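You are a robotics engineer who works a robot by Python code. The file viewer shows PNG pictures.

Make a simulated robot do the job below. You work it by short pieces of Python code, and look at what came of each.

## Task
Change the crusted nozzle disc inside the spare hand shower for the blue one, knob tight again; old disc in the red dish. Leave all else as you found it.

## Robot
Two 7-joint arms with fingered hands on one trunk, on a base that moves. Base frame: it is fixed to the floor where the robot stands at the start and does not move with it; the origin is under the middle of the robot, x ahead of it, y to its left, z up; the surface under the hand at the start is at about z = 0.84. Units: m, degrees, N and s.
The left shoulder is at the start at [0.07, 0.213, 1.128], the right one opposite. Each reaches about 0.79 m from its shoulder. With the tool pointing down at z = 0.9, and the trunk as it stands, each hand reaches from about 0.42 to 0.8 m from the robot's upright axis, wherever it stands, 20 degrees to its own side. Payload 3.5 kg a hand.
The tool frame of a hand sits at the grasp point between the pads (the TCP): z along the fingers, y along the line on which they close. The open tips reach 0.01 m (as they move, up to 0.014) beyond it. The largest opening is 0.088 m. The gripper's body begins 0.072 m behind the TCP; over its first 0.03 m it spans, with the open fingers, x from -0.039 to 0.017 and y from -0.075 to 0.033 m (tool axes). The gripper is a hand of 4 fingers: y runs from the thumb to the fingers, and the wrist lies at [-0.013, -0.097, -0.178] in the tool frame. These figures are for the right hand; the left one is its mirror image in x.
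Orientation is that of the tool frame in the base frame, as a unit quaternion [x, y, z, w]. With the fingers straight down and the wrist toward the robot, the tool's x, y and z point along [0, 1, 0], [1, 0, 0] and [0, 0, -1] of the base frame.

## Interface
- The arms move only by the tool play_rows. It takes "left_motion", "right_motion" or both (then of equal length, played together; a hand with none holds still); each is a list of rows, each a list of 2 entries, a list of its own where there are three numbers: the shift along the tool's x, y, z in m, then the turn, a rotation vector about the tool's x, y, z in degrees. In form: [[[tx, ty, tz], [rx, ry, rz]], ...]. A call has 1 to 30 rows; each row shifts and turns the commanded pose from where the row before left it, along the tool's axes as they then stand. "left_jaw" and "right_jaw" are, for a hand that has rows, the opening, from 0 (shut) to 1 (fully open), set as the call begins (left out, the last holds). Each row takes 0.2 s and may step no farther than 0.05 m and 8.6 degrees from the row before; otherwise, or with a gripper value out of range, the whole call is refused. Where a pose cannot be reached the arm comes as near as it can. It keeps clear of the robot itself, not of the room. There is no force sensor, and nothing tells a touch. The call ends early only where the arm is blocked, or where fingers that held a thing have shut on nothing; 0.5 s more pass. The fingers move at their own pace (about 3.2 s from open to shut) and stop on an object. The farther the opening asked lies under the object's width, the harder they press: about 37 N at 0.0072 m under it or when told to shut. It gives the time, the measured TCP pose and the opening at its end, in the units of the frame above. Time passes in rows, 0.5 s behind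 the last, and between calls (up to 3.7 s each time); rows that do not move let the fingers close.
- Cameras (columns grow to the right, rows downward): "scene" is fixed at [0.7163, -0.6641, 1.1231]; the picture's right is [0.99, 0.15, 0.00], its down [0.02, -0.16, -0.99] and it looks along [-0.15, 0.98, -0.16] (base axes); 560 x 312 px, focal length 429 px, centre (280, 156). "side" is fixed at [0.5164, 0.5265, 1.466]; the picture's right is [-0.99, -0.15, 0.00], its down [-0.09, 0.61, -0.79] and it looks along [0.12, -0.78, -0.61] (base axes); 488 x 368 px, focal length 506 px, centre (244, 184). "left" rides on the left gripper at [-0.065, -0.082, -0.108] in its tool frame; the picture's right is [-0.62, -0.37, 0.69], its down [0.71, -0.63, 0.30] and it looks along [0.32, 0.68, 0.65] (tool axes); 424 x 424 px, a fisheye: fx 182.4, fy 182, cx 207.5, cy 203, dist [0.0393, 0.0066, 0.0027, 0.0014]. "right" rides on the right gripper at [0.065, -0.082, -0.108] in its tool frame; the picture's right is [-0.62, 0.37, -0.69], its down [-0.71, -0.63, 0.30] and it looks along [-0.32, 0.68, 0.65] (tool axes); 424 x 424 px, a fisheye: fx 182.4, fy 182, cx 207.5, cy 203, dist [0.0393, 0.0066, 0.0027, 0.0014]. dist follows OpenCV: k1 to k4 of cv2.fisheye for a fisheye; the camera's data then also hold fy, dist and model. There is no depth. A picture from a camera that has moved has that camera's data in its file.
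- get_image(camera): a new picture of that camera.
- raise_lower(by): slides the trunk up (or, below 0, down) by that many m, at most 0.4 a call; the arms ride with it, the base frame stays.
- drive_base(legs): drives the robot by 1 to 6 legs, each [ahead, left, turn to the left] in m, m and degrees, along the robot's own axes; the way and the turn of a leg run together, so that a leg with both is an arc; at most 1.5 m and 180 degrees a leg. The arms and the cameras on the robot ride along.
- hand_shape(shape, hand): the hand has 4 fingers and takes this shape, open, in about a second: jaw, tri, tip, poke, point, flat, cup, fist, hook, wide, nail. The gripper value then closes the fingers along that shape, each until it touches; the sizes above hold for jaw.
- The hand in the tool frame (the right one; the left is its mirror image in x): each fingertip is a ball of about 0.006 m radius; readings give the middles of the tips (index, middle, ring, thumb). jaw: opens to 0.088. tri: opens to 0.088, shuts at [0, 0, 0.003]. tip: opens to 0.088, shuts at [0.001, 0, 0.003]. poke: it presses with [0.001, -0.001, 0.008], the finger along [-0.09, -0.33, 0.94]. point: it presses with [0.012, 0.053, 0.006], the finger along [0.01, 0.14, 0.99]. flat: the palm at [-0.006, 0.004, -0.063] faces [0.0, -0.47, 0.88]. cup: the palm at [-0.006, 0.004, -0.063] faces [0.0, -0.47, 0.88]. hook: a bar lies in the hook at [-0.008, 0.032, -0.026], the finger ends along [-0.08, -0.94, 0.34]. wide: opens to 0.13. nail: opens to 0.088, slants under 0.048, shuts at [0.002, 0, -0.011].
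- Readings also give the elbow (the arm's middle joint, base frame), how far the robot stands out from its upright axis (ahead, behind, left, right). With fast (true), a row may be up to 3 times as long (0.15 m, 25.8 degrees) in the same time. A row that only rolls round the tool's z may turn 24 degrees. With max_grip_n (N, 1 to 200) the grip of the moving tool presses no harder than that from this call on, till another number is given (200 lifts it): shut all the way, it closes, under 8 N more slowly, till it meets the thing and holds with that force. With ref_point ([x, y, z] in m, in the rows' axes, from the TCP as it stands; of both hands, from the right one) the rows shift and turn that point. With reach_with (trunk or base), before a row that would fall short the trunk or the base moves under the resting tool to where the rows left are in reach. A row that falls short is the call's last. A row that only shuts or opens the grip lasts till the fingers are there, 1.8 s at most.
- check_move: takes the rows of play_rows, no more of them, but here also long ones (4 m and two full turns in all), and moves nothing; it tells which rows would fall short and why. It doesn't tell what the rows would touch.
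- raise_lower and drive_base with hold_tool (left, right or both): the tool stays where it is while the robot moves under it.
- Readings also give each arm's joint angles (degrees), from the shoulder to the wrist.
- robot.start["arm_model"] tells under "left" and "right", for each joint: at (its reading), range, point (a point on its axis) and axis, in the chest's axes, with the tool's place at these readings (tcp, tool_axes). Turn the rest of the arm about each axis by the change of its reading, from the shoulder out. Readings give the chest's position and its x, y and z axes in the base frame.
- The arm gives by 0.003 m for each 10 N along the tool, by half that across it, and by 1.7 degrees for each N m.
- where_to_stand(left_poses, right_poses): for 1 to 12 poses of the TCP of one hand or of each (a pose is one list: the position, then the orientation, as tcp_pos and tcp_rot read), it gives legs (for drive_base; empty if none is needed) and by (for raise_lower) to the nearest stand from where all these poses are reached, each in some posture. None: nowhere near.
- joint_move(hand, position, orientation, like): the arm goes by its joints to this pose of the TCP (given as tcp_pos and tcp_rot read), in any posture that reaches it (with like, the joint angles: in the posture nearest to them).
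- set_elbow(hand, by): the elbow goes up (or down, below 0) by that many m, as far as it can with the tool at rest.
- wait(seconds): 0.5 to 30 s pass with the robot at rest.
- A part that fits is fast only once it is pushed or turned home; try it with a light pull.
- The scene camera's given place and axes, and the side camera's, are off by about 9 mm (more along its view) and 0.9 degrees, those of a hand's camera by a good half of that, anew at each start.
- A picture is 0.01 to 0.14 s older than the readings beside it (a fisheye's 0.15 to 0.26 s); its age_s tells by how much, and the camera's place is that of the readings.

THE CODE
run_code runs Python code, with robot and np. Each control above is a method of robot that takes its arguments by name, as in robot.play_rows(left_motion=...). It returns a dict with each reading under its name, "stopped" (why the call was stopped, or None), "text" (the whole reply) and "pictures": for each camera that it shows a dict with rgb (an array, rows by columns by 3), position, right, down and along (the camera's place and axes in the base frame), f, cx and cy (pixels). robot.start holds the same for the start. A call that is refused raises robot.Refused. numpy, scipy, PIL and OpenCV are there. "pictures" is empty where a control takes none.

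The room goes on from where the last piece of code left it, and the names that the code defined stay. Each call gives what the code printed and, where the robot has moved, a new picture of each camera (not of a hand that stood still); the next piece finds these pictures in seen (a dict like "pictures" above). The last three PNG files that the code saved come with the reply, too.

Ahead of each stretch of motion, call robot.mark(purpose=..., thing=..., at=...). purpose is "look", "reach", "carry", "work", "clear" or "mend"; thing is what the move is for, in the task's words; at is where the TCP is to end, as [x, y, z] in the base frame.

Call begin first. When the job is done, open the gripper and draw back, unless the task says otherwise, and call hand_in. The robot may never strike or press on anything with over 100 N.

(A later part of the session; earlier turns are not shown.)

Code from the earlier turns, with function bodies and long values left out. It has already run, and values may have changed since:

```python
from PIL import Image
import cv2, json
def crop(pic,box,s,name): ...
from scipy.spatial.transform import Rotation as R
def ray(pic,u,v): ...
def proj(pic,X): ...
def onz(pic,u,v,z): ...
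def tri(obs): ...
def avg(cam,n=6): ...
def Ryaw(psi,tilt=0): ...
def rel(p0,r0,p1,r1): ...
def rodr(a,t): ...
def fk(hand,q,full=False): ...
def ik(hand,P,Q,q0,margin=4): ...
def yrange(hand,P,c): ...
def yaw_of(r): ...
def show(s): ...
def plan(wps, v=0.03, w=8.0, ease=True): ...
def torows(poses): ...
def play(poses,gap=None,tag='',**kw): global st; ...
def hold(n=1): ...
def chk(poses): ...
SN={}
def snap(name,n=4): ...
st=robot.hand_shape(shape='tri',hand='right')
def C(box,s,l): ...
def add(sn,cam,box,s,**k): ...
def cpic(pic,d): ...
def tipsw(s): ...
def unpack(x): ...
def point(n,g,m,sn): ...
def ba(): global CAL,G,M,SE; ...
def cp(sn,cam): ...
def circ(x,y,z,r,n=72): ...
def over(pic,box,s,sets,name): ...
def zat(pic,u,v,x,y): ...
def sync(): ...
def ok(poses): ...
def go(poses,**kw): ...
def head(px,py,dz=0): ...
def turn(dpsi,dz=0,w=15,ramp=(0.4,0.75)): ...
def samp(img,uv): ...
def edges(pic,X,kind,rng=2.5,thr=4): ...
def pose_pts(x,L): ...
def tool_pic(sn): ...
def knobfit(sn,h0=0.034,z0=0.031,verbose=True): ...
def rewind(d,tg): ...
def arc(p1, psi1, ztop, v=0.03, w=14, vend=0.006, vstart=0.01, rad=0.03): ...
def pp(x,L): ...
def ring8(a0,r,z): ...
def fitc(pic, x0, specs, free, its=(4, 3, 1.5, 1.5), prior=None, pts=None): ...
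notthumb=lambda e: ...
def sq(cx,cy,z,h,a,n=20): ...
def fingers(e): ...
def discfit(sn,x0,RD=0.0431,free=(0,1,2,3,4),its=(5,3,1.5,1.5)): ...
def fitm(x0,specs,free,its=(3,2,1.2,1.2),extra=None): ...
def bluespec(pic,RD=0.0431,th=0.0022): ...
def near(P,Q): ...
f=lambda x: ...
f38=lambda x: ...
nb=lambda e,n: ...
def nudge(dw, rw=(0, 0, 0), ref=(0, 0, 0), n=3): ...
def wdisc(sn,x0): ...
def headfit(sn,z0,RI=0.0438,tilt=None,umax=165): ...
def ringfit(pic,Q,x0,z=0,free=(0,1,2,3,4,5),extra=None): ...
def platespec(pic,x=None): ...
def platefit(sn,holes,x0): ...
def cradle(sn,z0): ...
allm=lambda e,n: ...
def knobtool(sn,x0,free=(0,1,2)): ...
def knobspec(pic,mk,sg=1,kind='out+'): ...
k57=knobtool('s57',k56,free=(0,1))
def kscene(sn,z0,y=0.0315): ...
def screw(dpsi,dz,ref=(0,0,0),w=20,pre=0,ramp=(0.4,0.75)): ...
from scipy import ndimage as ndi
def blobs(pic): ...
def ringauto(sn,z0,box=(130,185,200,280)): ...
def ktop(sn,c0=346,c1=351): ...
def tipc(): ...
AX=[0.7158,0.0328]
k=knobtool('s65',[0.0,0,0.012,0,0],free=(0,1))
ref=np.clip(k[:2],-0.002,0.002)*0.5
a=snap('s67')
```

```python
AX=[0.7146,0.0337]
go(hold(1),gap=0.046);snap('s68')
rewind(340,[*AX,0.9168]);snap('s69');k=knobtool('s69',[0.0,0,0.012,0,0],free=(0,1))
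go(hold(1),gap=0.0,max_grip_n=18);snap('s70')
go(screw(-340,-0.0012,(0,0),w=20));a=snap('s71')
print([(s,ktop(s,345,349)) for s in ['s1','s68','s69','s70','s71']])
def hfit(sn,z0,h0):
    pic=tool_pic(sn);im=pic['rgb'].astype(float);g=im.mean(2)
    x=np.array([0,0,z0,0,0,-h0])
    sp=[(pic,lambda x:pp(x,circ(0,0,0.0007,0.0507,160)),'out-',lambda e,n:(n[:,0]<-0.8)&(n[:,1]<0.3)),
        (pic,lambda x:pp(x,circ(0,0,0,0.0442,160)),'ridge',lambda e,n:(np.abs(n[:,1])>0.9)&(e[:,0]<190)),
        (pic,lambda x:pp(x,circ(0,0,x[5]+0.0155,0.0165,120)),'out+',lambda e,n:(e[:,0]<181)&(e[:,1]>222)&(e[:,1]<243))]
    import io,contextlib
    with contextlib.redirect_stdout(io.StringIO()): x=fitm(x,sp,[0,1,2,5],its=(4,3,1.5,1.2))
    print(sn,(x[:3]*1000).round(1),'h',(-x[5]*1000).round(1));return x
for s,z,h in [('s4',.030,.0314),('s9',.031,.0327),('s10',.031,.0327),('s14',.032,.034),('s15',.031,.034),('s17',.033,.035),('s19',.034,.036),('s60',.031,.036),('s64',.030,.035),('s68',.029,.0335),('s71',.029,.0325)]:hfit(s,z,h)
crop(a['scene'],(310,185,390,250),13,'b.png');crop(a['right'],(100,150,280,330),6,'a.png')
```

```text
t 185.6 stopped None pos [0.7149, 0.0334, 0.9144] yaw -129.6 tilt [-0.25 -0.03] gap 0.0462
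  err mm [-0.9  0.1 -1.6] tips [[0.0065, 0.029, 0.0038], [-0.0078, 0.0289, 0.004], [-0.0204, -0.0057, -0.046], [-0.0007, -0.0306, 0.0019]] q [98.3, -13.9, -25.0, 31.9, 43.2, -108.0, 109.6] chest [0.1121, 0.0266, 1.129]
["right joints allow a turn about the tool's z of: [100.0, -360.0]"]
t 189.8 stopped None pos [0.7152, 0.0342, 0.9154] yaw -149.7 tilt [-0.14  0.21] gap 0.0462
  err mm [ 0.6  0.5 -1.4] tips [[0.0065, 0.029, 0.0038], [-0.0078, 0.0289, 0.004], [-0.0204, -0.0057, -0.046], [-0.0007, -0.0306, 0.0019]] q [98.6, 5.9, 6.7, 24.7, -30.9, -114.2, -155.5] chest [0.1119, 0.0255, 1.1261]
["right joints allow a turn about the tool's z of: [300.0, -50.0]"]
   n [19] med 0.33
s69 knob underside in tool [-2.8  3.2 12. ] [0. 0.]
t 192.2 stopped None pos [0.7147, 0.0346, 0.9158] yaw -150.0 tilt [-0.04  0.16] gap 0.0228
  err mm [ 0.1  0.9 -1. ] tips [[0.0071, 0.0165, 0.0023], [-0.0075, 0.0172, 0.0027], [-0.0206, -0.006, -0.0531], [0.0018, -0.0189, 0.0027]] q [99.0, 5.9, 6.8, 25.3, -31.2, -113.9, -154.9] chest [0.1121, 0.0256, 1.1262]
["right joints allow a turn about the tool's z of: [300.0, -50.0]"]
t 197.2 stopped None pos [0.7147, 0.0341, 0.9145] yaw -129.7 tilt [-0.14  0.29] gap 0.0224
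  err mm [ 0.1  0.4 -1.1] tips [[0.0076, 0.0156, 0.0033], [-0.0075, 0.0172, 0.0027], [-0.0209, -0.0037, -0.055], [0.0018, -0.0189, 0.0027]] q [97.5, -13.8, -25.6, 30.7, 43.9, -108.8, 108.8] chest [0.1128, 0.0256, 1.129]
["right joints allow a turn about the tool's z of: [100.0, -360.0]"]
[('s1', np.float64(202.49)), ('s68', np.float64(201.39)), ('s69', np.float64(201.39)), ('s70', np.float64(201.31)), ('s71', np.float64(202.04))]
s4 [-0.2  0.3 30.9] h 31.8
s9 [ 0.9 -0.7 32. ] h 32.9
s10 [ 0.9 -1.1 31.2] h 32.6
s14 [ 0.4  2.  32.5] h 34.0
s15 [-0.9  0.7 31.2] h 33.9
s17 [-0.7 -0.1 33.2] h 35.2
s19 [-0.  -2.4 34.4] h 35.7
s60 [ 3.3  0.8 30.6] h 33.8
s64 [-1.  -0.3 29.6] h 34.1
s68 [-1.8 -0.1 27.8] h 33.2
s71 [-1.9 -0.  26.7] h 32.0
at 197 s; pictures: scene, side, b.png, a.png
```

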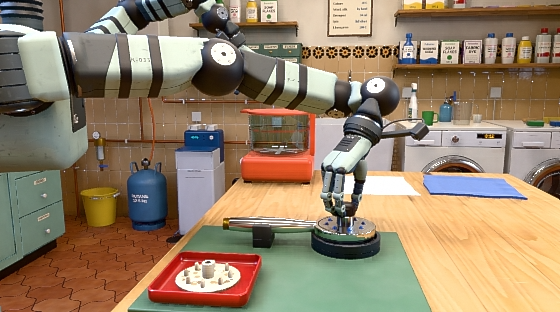

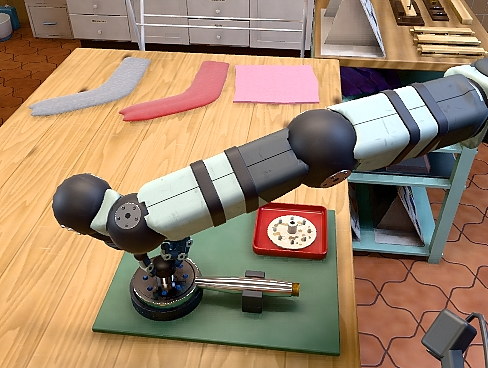

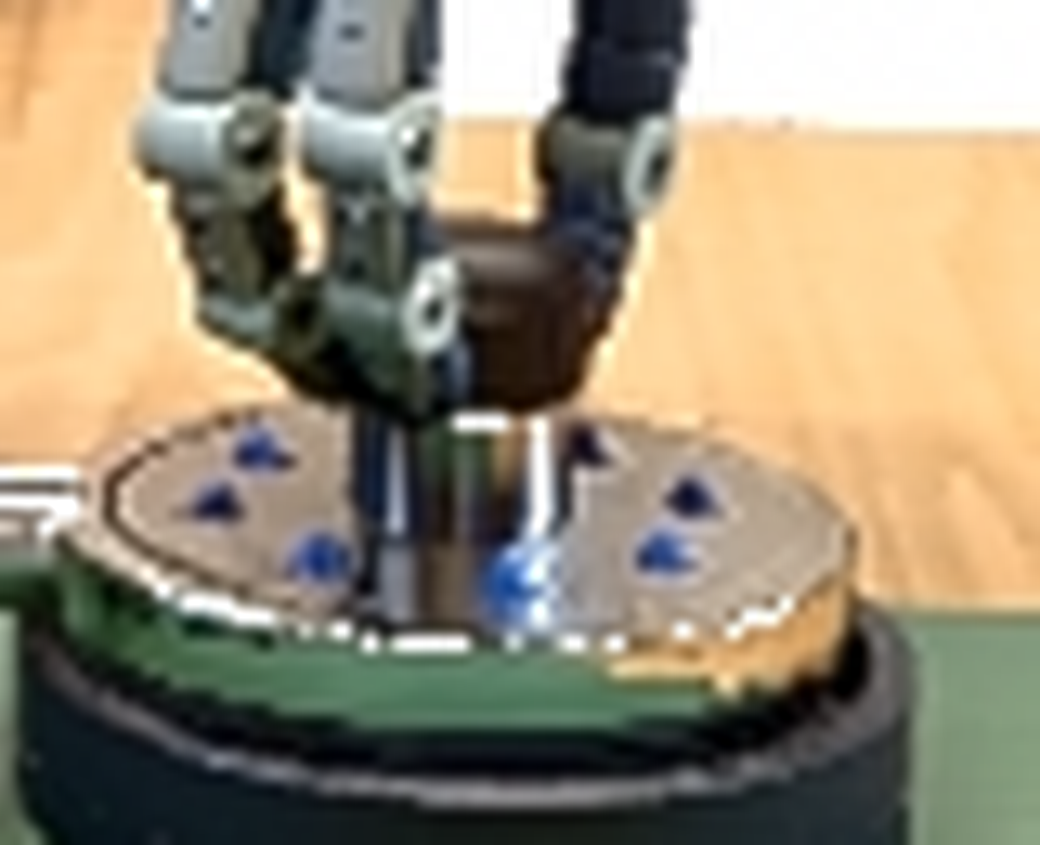

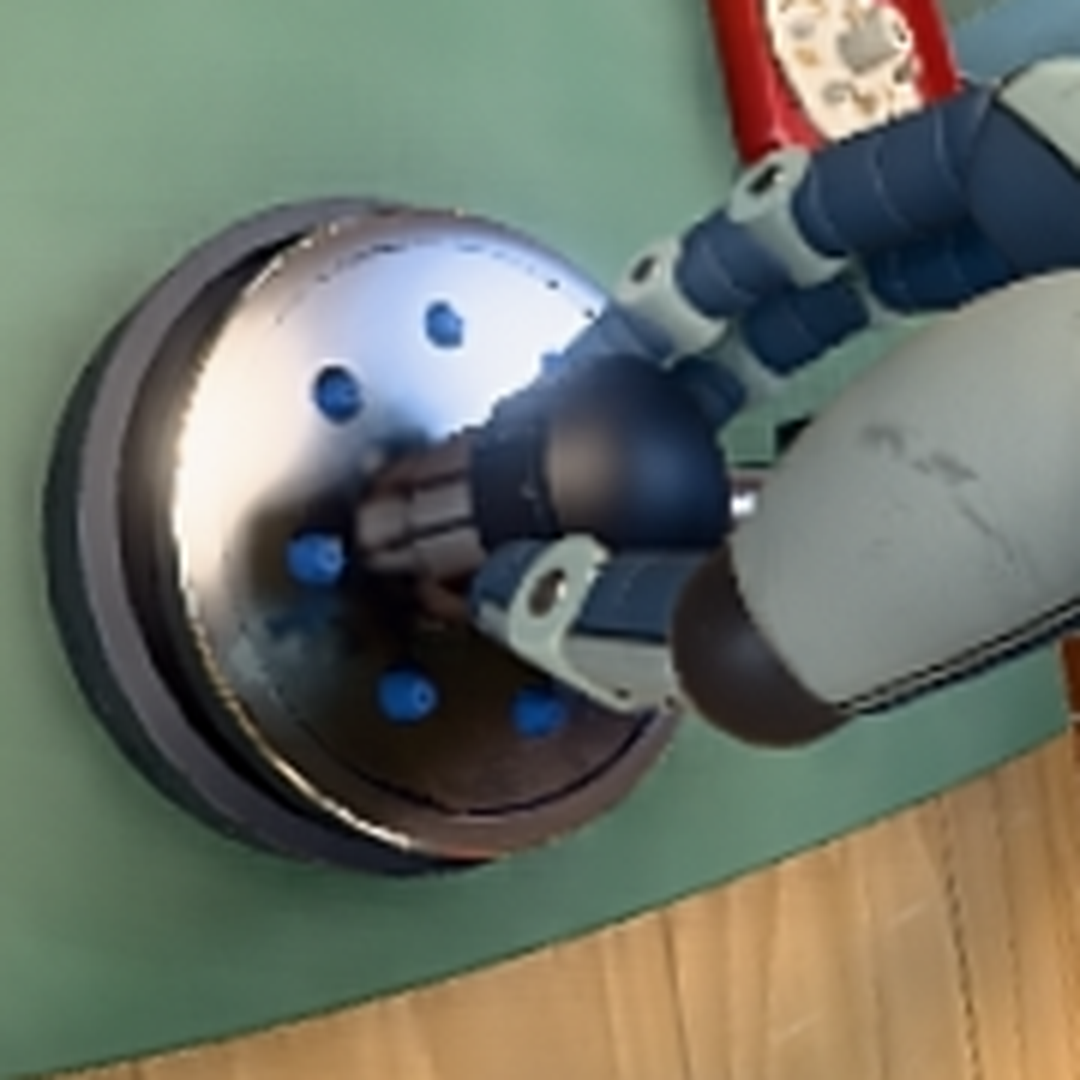

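```python
AX=[0.7138,0.0347]
go(hold(1),gap=0.046);snap('s72')
rewind(290,[*AX,0.9162]);snap('s73');x=hfit('s73',0.029,0.032)
go(hold(1),gap=0.0,max_grip_n=30);snap('s74');x=hfit('s74',0.029,0.032)
REF=np.clip(x[:2],-0.002,0.002)*0.5
go(screw(-120,-0.0004,REF,w=12));a=snap('s75');hfit('s75',0.029,0.0315)
def brass(sn):
    im=SN[sn]['side']['rgb'][278:302,286:306].astype(float);s=np.clip(im[...,0]-im[...,2]-50,0,60);yy,xx=np.mgrid[:24,:20]
    return (286.5+(s*xx).sum()/s.sum()).round(2),(278.5+(s*yy).sum()/s.sum()).round(2)
for s in ['s1','s6','s68','s71','s72','s74','s75']:print(s,brass(s),ktop(s,344,348))
crop(a['scene'],(310,185,390,250),13,'b.png');crop(a['right'],(100,150,280,330),6,'a.png');crop(SN['s74']['right'],(100,150,280,330),6,'c.png')
```

```text
t 198.6 stopped None pos [0.7149, 0.0345, 0.9141] yaw -129.7 tilt [-0.14  0.29] gap 0.0457
  err mm [ 0.3  0.8 -1.5] tips [[0.0081, 0.0286, 0.0033], [-0.0074, 0.0292, 0.0034], [-0.0213, -0.0048, -0.0478], [0.0004, -0.0301, 0.0019]] q [97.5, -13.7, -25.6, 30.6, 44.0, -108.8, 108.9] chest [0.1129, 0.0259, 1.129]
["right joints allow a turn about the tool's z of: [100.0, -360.0]"]
t 202.2 stopped None pos [0.7142, 0.0338, 0.9143] yaw 160.4 tilt [-0.36  0.31] gap 0.0464
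  err mm [ 0.4 -0.9 -1.9] tips [[0.0077, 0.0288, 0.0036], [-0.0074, 0.0292, 0.0034], [-0.0206, -0.0061, -0.0458], [0.0004, -0.0301, 0.0019]] q [96.9, 20.2, 28.5, 29.8, -41.4, -104.0, -100.3] chest [0.1126, 0.0245, 1.128]
["right joints allow a turn about the tool's z of: [360.0, -100.0]"]
s73 [-1.3  0.5 26.9] h 32.8
t 203.9 stopped None pos [0.7142, 0.0341, 0.9141] yaw 160.4 tilt [-0.29  0.22] gap 0.0216
  err mm [ 0.4 -0.6 -2.1] tips [[0.0069, 0.0182, 0.0038], [-0.008, 0.018, 0.003], [-0.0209, -0.006, -0.0503], [-0.0012, -0.0185, 0.0018]] q [96.9, 20.2, 28.5, 29.8, -41.4, -103.9, -100.2] chest [0.1127, 0.0247, 1.128]
["right joints allow a turn about the tool's z of: [360.0, -100.0]"]
s74 [-1.3  1.1 28.3] h 33.6
t 207.4 stopped None pos [0.7117, 0.0366, 0.9164] yaw 40.2 tilt [-0.06  0.15] gap 0.0203
  err mm [-0.9  0.9  0.6] tips [[0.0067, 0.0171, 0.0029], [-0.008, 0.018, 0.003], [-0.0214, -0.0043, -0.055], [-0.0012, -0.0185, 0.0018]] q [138.7, 8.8, -8.5, 106.7, -15.9, 2.3, -24.2] chest [0.1125, 0.0243, 1.128]
["right joints allow a turn about the tool's z of: [270.0, -100.0]"]
s75 [-2.   0.4 27.5] h 31.4
s1 (np.float64(294.5), np.float64(288.08)) 202.47
s6 (np.float64(294.87), np.float64(288.32)) 202.01
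s68 (np.float64(295.06), np.float64(288.98)) 201.38
s71 (np.float64(295.58), np.float64(288.11)) 201.98
s72 (np.float64(295.58), np.float64(288.22)) 202.03
s74 (np.float64(294.94), np.float64(289.33)) 202.07
s75 (np.float64(296.36), np.float64(289.73)) 201.5
at 207 s; pictures: scene, right, side, b.png, a.png, c.png
```

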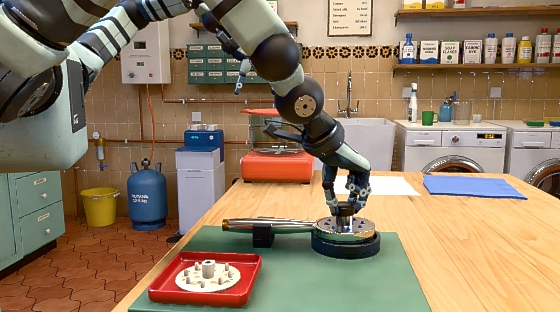

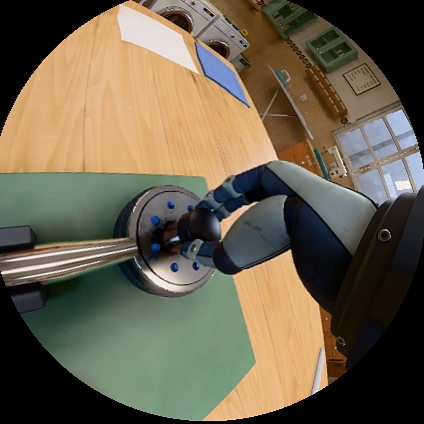

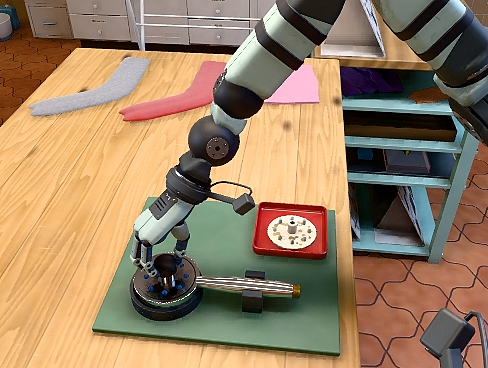

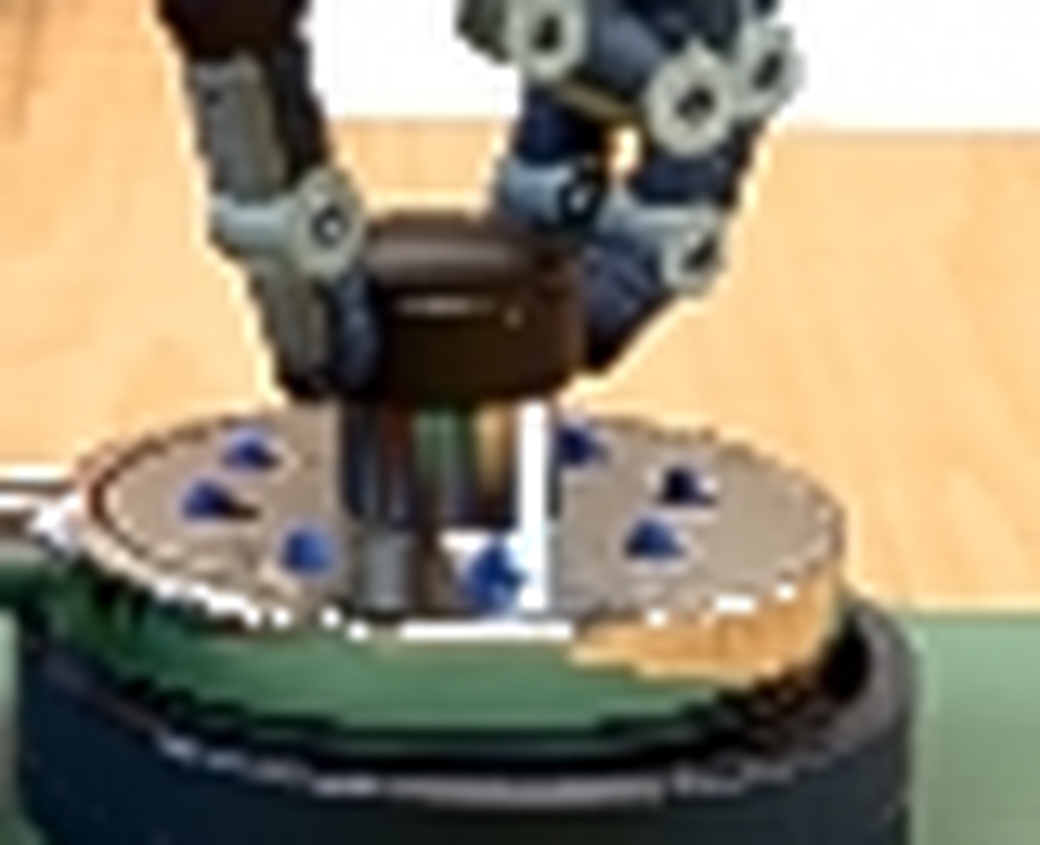

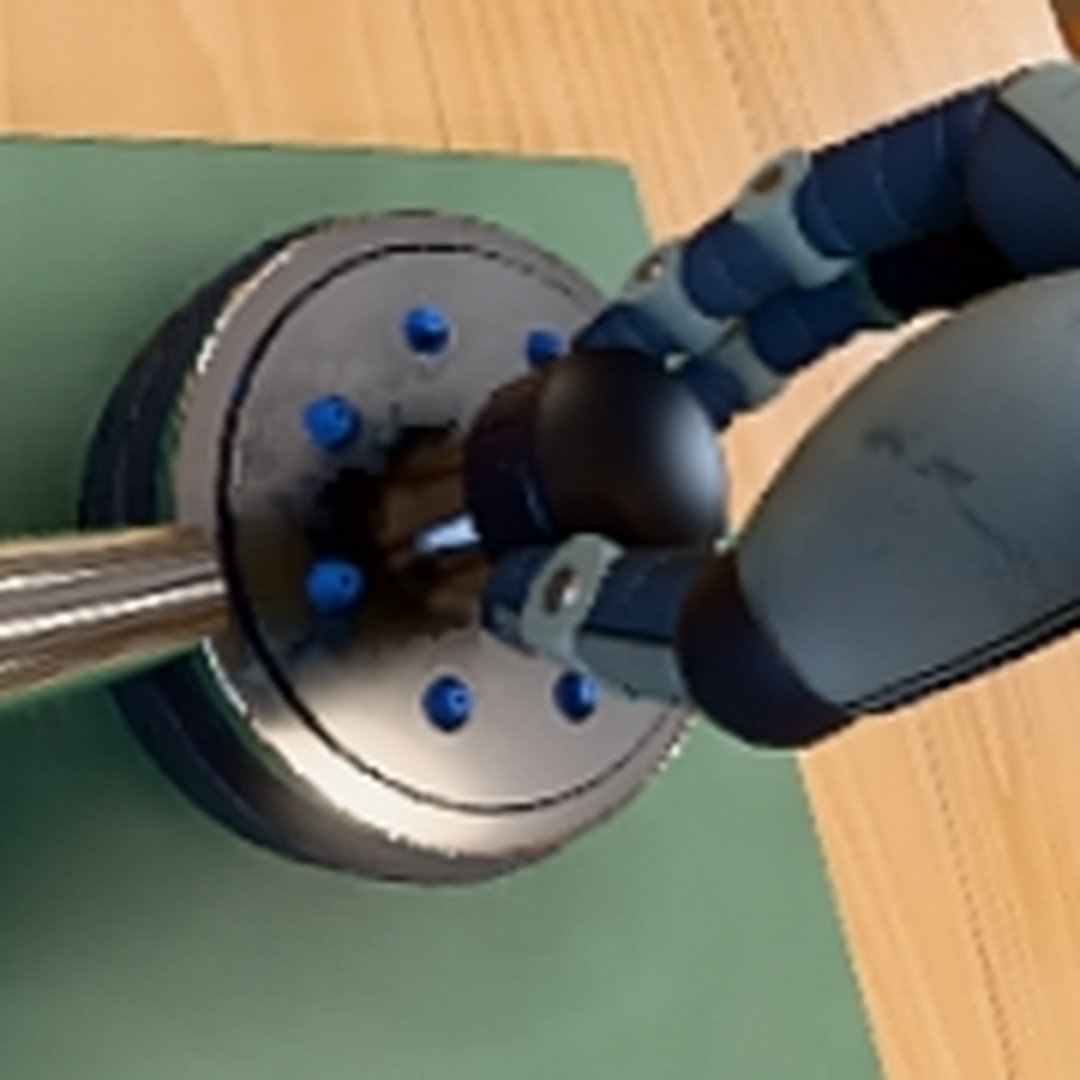

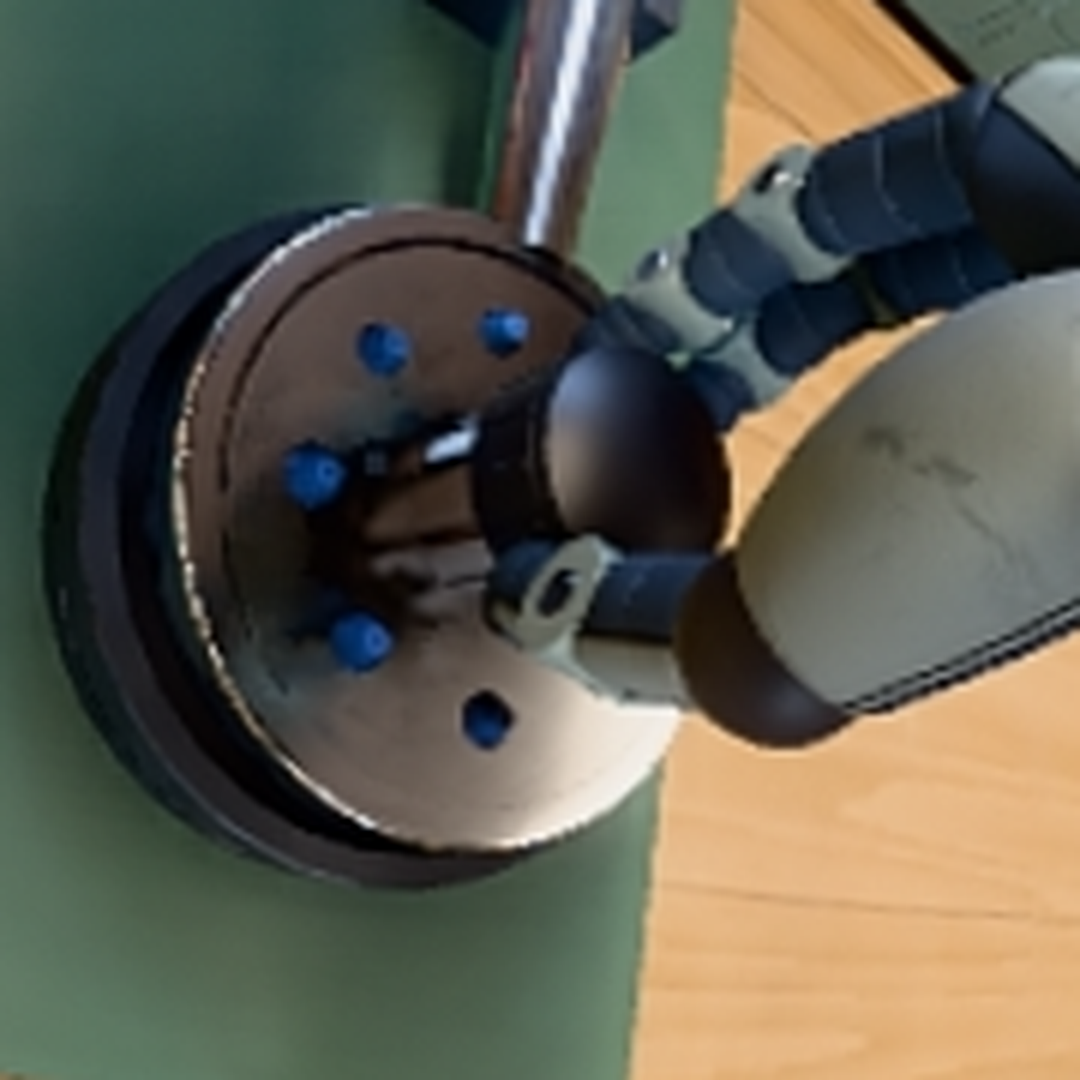

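```python
ps=screw(-60,-0.0022,REF,w=8);n=len(ps)
ps=[(p+np.array([0.0025,-0.001,0])*(i+1)/n,y) for i,(p,y) in enumerate(ps)]
go(ps);a=snap('s76');hfit('s76',0.028,0.0315)
for s in ['s76']:print(s,brass(s),ktop(s,344,348))
crop(a['scene'],(310,185,390,250),13,'b.png');crop(a['right'],(100,150,280,330),6,'a.png');crop(a['side'],(110,220,310,340),6,'c.png')
```

```text
t 210.4 stopped None pos [0.7146, 0.0348, 0.9133] yaw -19.3 tilt [0.12 0.23] gap 0.0201
  err mm [-1.1 -0.6 -0.3] tips [[0.0067, 0.0171, 0.0029], [-0.008, 0.018, 0.003], [-0.0214, -0.0043, -0.055], [-0.0027, -0.0192, 0.0017]] q [135.9, -8.7, 4.1, 103.2, 25.8, -7.3, 44.4] chest [0.1109, 0.0256, 1.1286]
["right joints allow a turn about the tool's z of: [210.0, -160.0]"]
s76 [-2.1  0.9 26.2] h 31.0
s76 (np.float64(294.39), np.float64(289.26)) 196.68
at 210 s; pictures: scene, right, side, b.png, a.png, c.png
```

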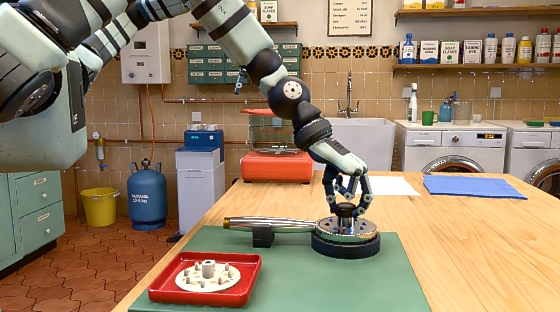

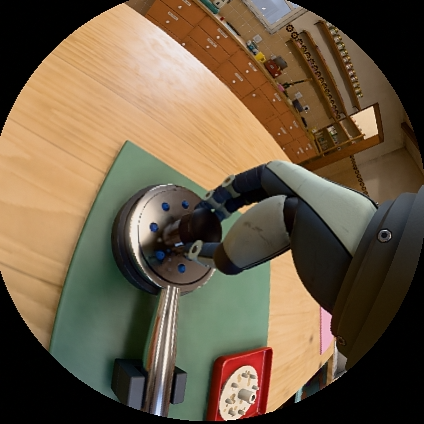

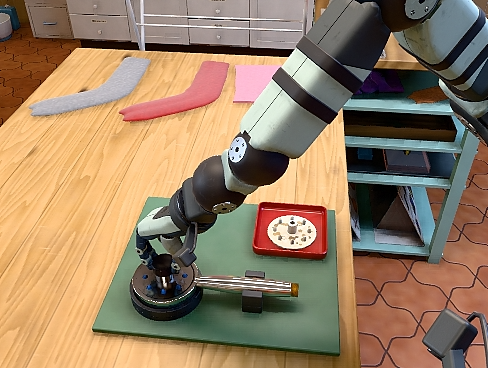

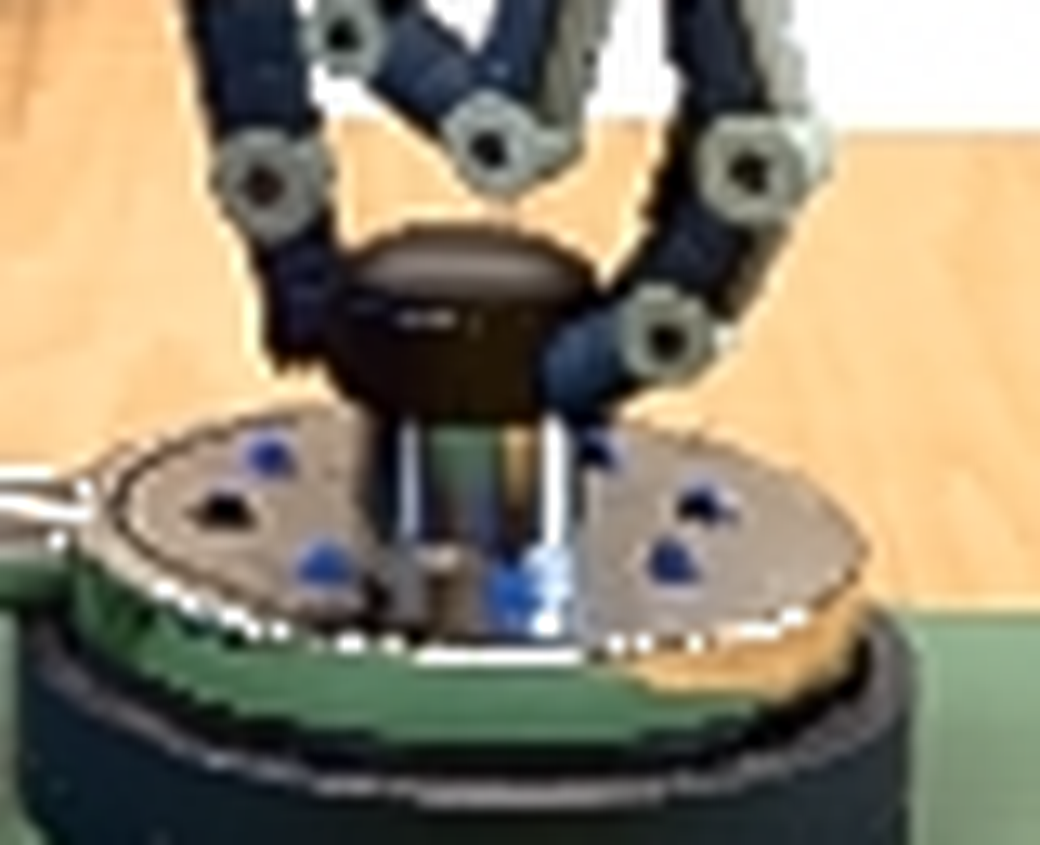

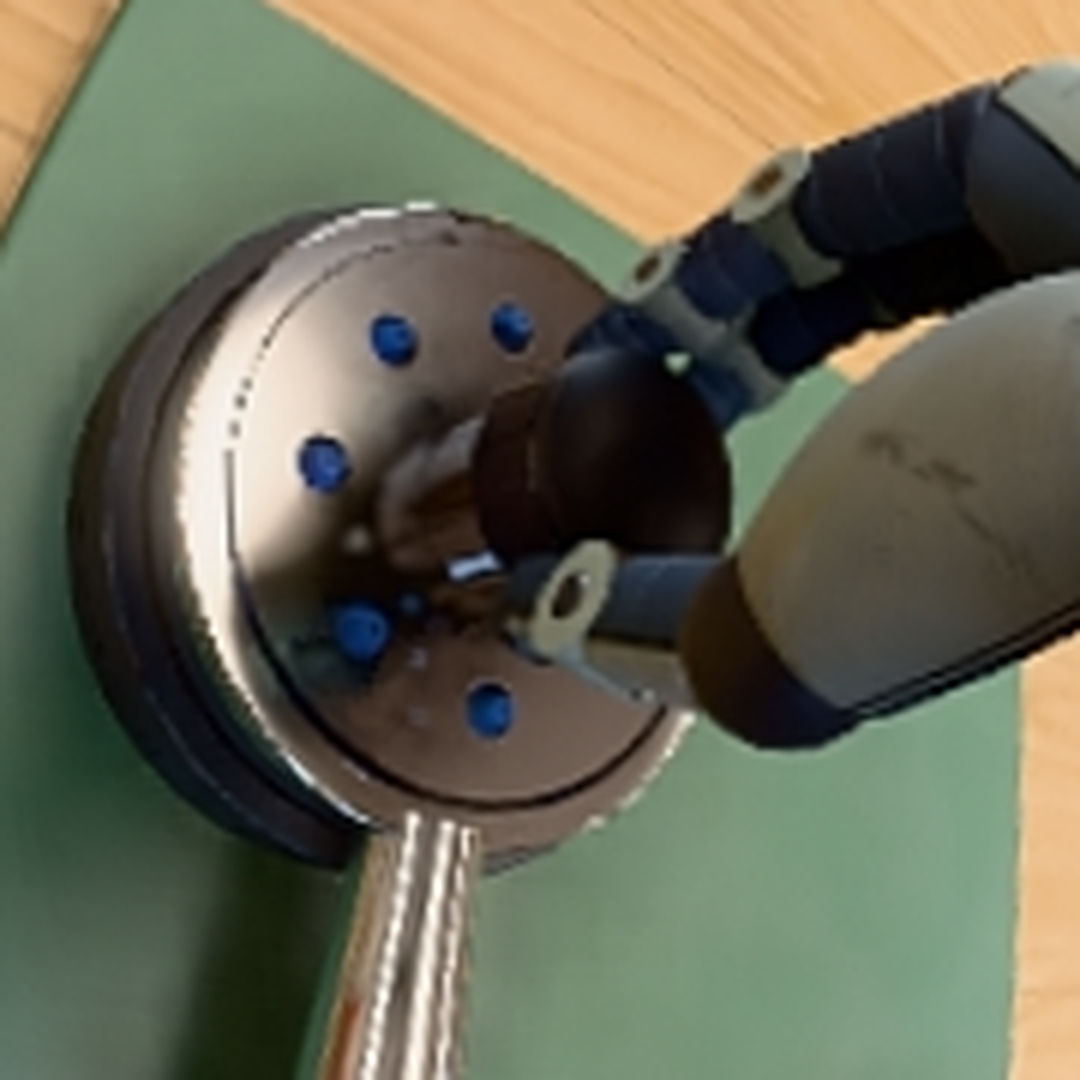

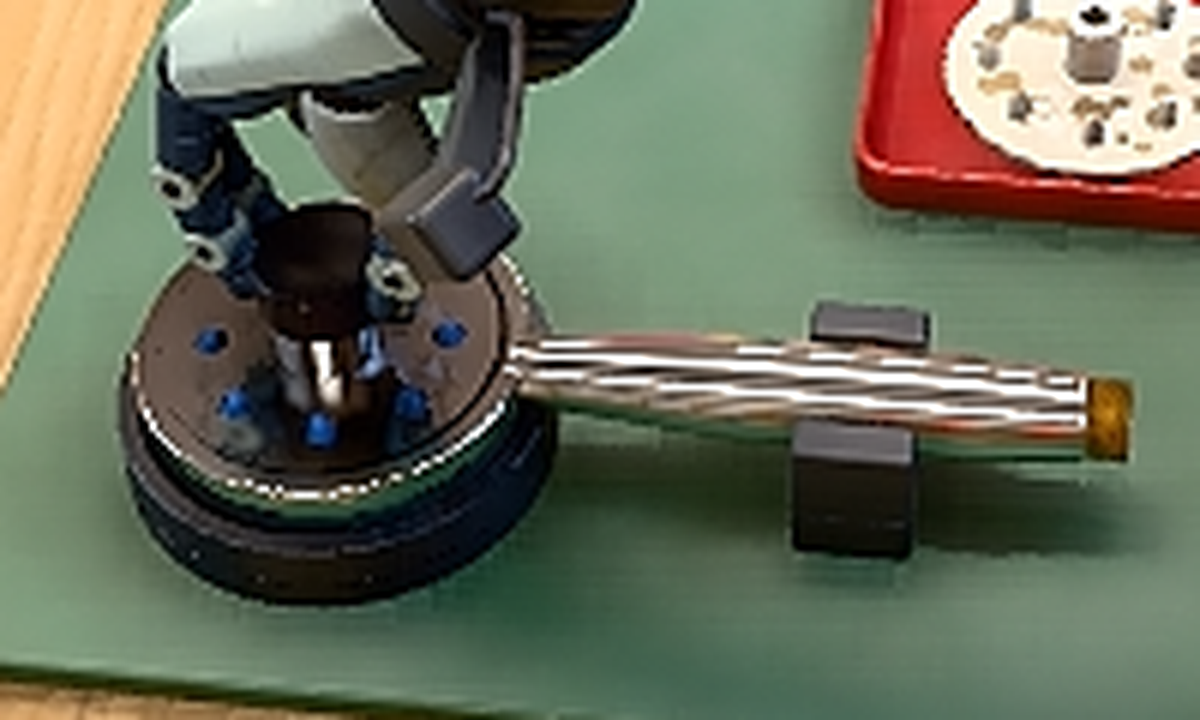

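```python
go(screw(-40,-0.0001,REF,w=6));a=snap('s77');hfit('s77',0.027,0.0315)
for s in ['s77']:print(s,brass(s))
crop(a['scene'],(310,185,390,250),13,'b.png');crop(a['right'],(100,150,280,330),6,'a.png')
W=Image.new('RGB',(1280,1280))
for i,s in enumerate(['s74','s75','s76','s77']):W.paste(Image.fromarray((255*(SN[s]['right']['rgb']/255.)**0.55).astype(np.uint8)).crop((165,185,245,265)).resize((640,640),Image.LANCZOS),(640*(i%2),640*(i//2)))
W.save('c.png')
for s in ['s5','s6','s7','s8','s63','s64','s67','s71','s72','s73','s74','s75','s76','s77']:
    q=SN[s]['right'];B=np.array([q['right'],q['down'],q['along']]).T;B0=np.array([[-0.6204,0.3686,-0.6923],[-0.7139,-0.6309,0.3038],[-0.3248,0.6827,0.6547]]).T
    r=R.from_matrix(B@B0.T);print(s,'yaw lag cam %.2f  tcp %.2f'%((yaw_of(r)-SN[s]['cmd']['psi']+180)%360-180,(yaw_of(R.from_quat(SN[s]['st']['right_tcp_rot']))-SN[s]['cmd']['psi']+180)%360-180))
```

```text
t 212.6 stopped None pos [0.7163, 0.0337, 0.9139] yaw -58.8 tilt [0.11 0.03] gap 0.0194
  err mm [ 0.  -1.7  0.4] tips [[0.0079, 0.0158, 0.0023], [-0.0072, 0.0193, 0.0036], [-0.0214, -0.0043, -0.055], [-0.0062, -0.0182, 0.002]] q [126.0, -13.8, 6.0, 82.9, 44.4, -37.9, 68.6] chest [0.1107, 0.0254, 1.1285]
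["right joints allow a turn about the tool's z of: [120.0, -190.0]"]
s77 [-2.2  1.3 25.1] h 31.3
s77 (np.float64(294.46), np.float64(289.28))
s5 yaw lag cam -0.32  tcp -0.36
s6 yaw lag cam -0.41  tcp -0.34
s7 yaw lag cam -0.06  tcp -0.13
s8 yaw lag cam -0.21  tcp -0.13
s63 yaw lag cam 0.33  tcp 0.38
s64 yaw lag cam 0.42  tcp 0.38
s67 yaw lag cam 0.34  tcp 0.38
s71 yaw lag cam 0.36  tcp 0.27
s72 yaw lag cam 0.29  tcp 0.27
s73 yaw lag cam 0.41  tcp 0.37
s74 yaw lag cam 0.33  tcp 0.37
s75 yaw lag cam 0.26  tcp 0.20
s76 yaw lag cam 0.74  tcp 0.72
s77 yaw lag cam 1.11  tcp 1.21
at 213 s; pictures: scene, right, side, b.png, a.png, c.png
```

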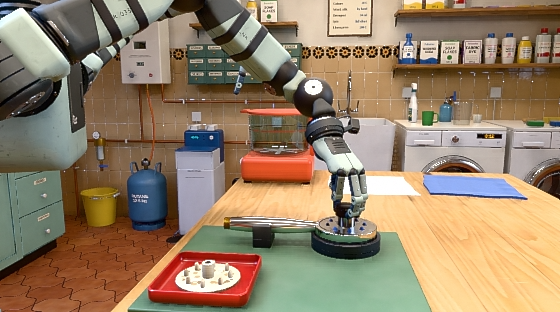

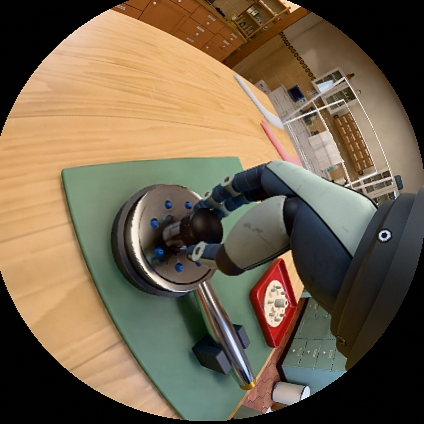

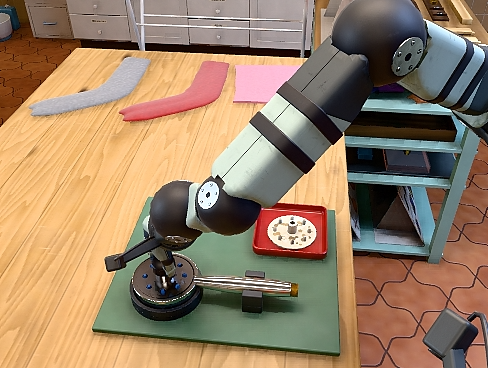

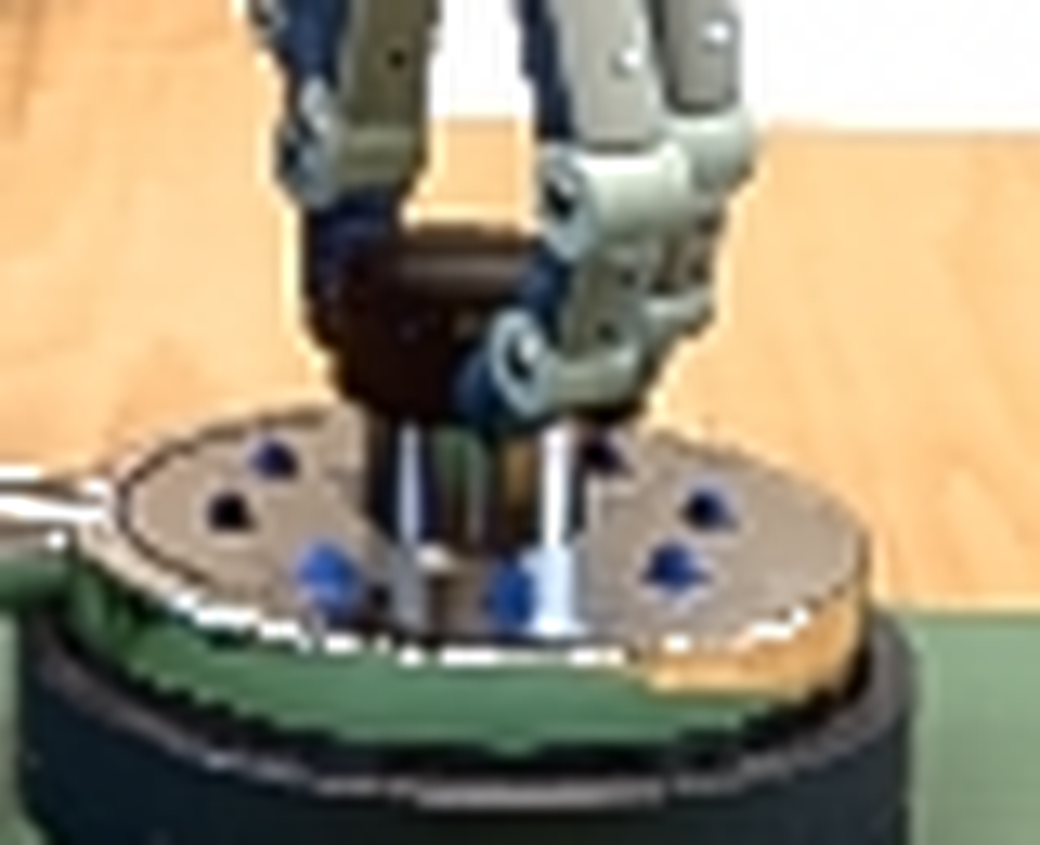

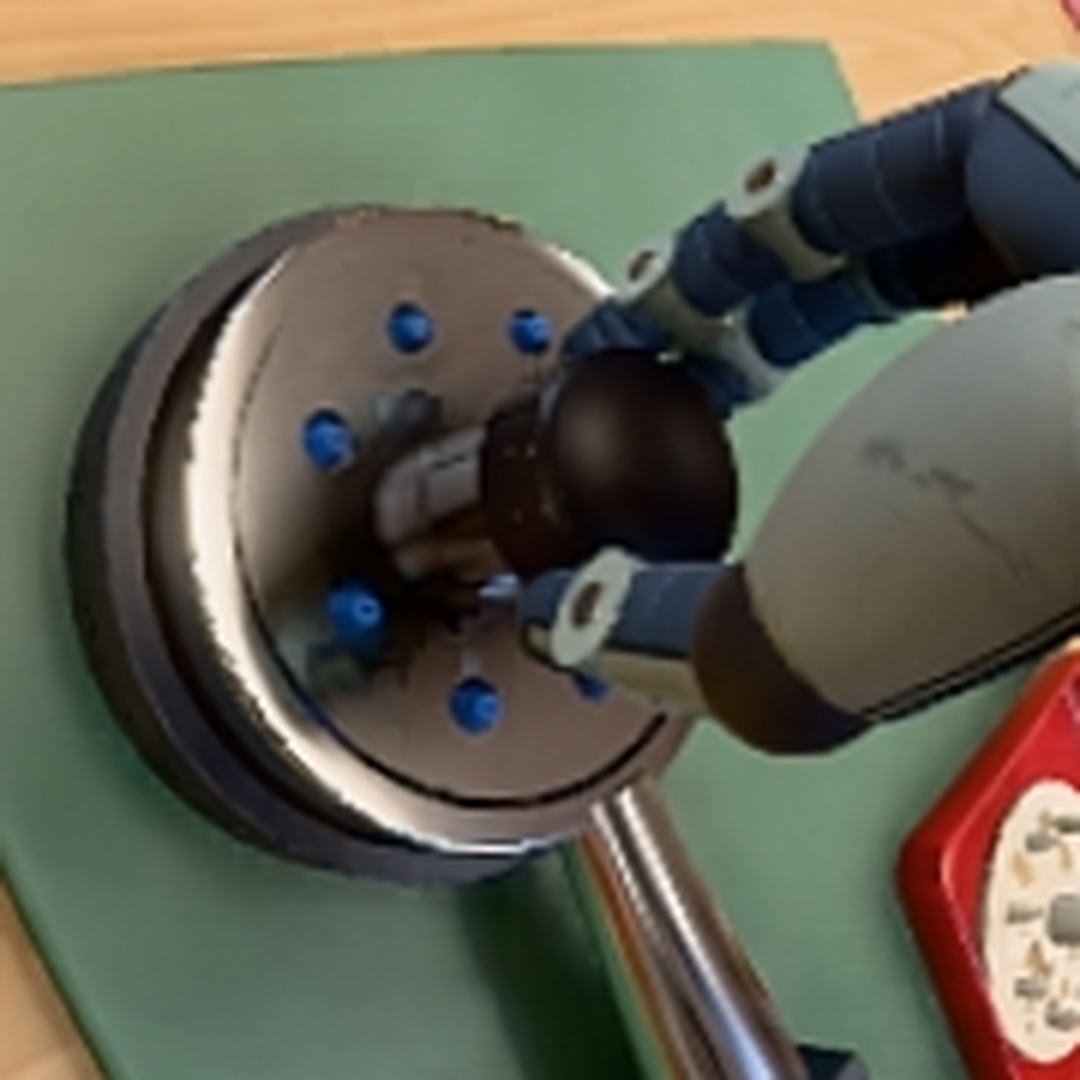

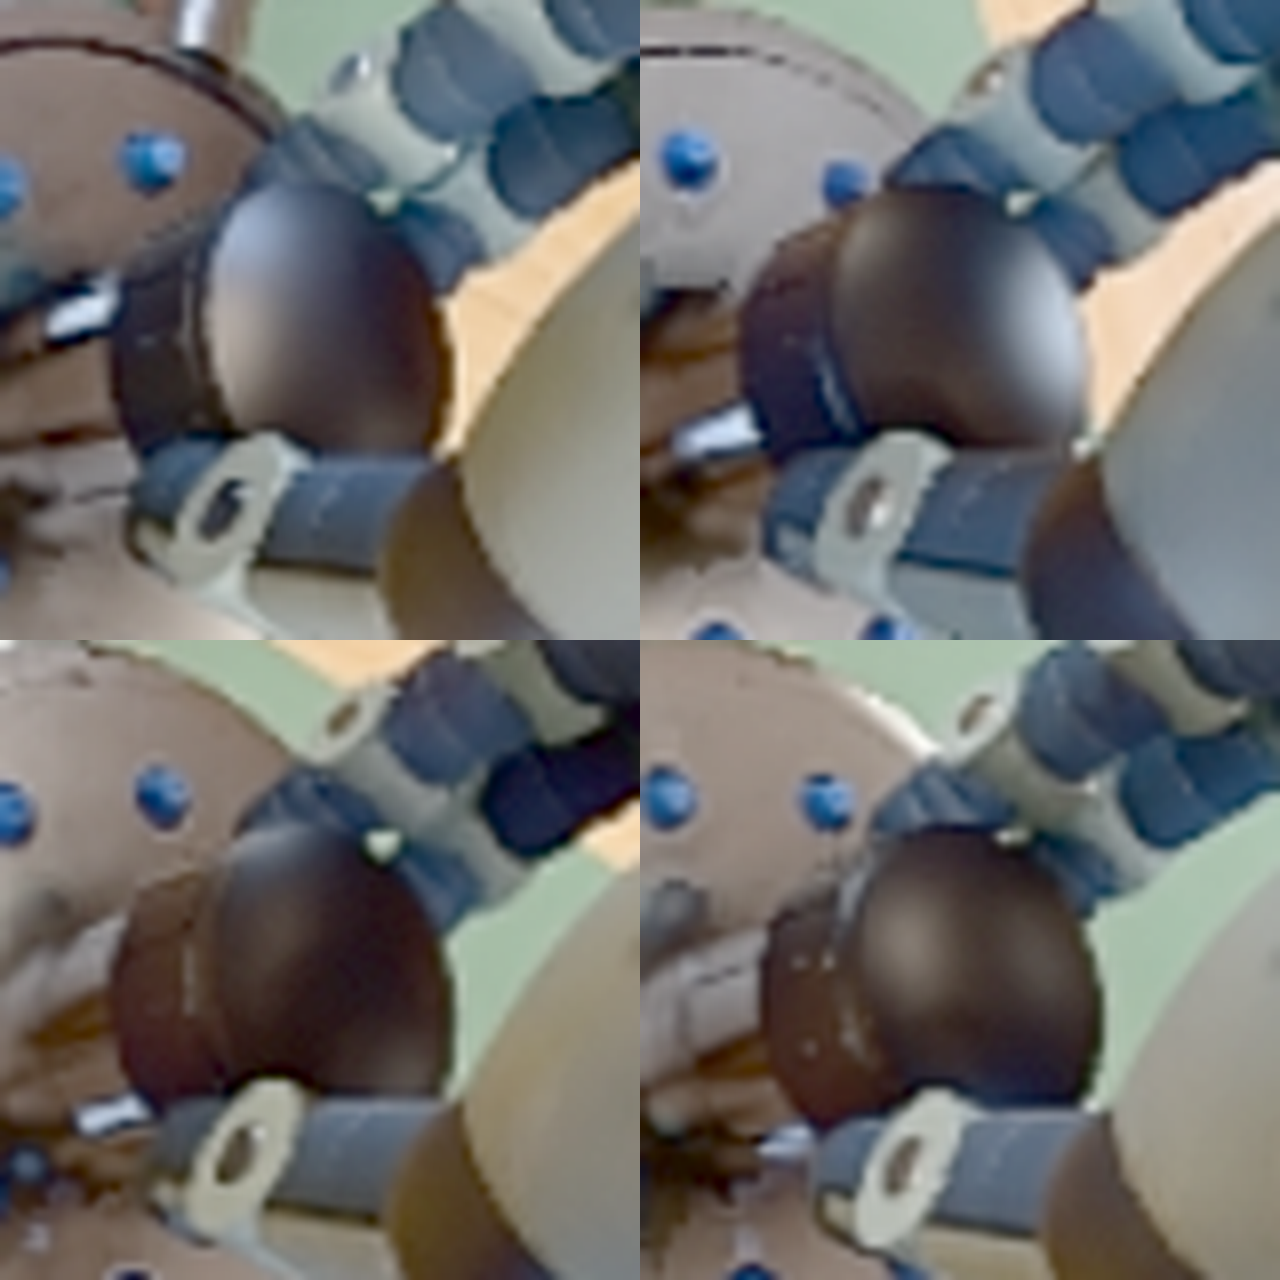

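```python
go(screw(-20,0,REF,w=5));a=snap('s78');hfit('s78',0.026,0.0315)
def lag(s):
    q=SN[s]['right'];B=np.array([q['right'],q['down'],q['along']]).T
    r=R.from_matrix(B@B0.T);print(s,'yaw lag cam %.2f  tcp %.2f'%((yaw_of(r)-SN[s]['cmd']['psi']+180)%360-180,(yaw_of(R.from_quat(SN[s]['st']['right_tcp_rot']))-SN[s]['cmd']['psi']+180)%360-180))
lag('s78');print(brass('s78'))
crop(a['scene'],(310,185,390,250),13,'b.png');crop(a['right'],(100,150,280,330),6,'a.png')
```

```text
t 214.2 stopped None pos [0.717, 0.0353, 0.9125] yaw -78.7 tilt [ 0.02 -0.23] gap 0.0198
  err mm [ 0.4  0.1 -1. ] tips [[0.0064, 0.0156, 0.0033], [-0.0088, 0.0189, 0.0036], [-0.0214, -0.0043, -0.055], [-0.0105, -0.018, 0.0007]] q [118.1, -16.2, 1.4, 67.7, 52.3, -56.1, 74.4] chest [0.1125, 0.025, 1.1282]
["right joints allow a turn about the tool's z of: [100.0, -210.0]"]
s78 [-4.   1.3 25.3] h 31.5
s78 yaw lag cam 1.39  tcp 1.25
(np.float64(294.63), np.float64(289.4))
at 214 s; pictures: scene, right, side, b.png, a.png
```

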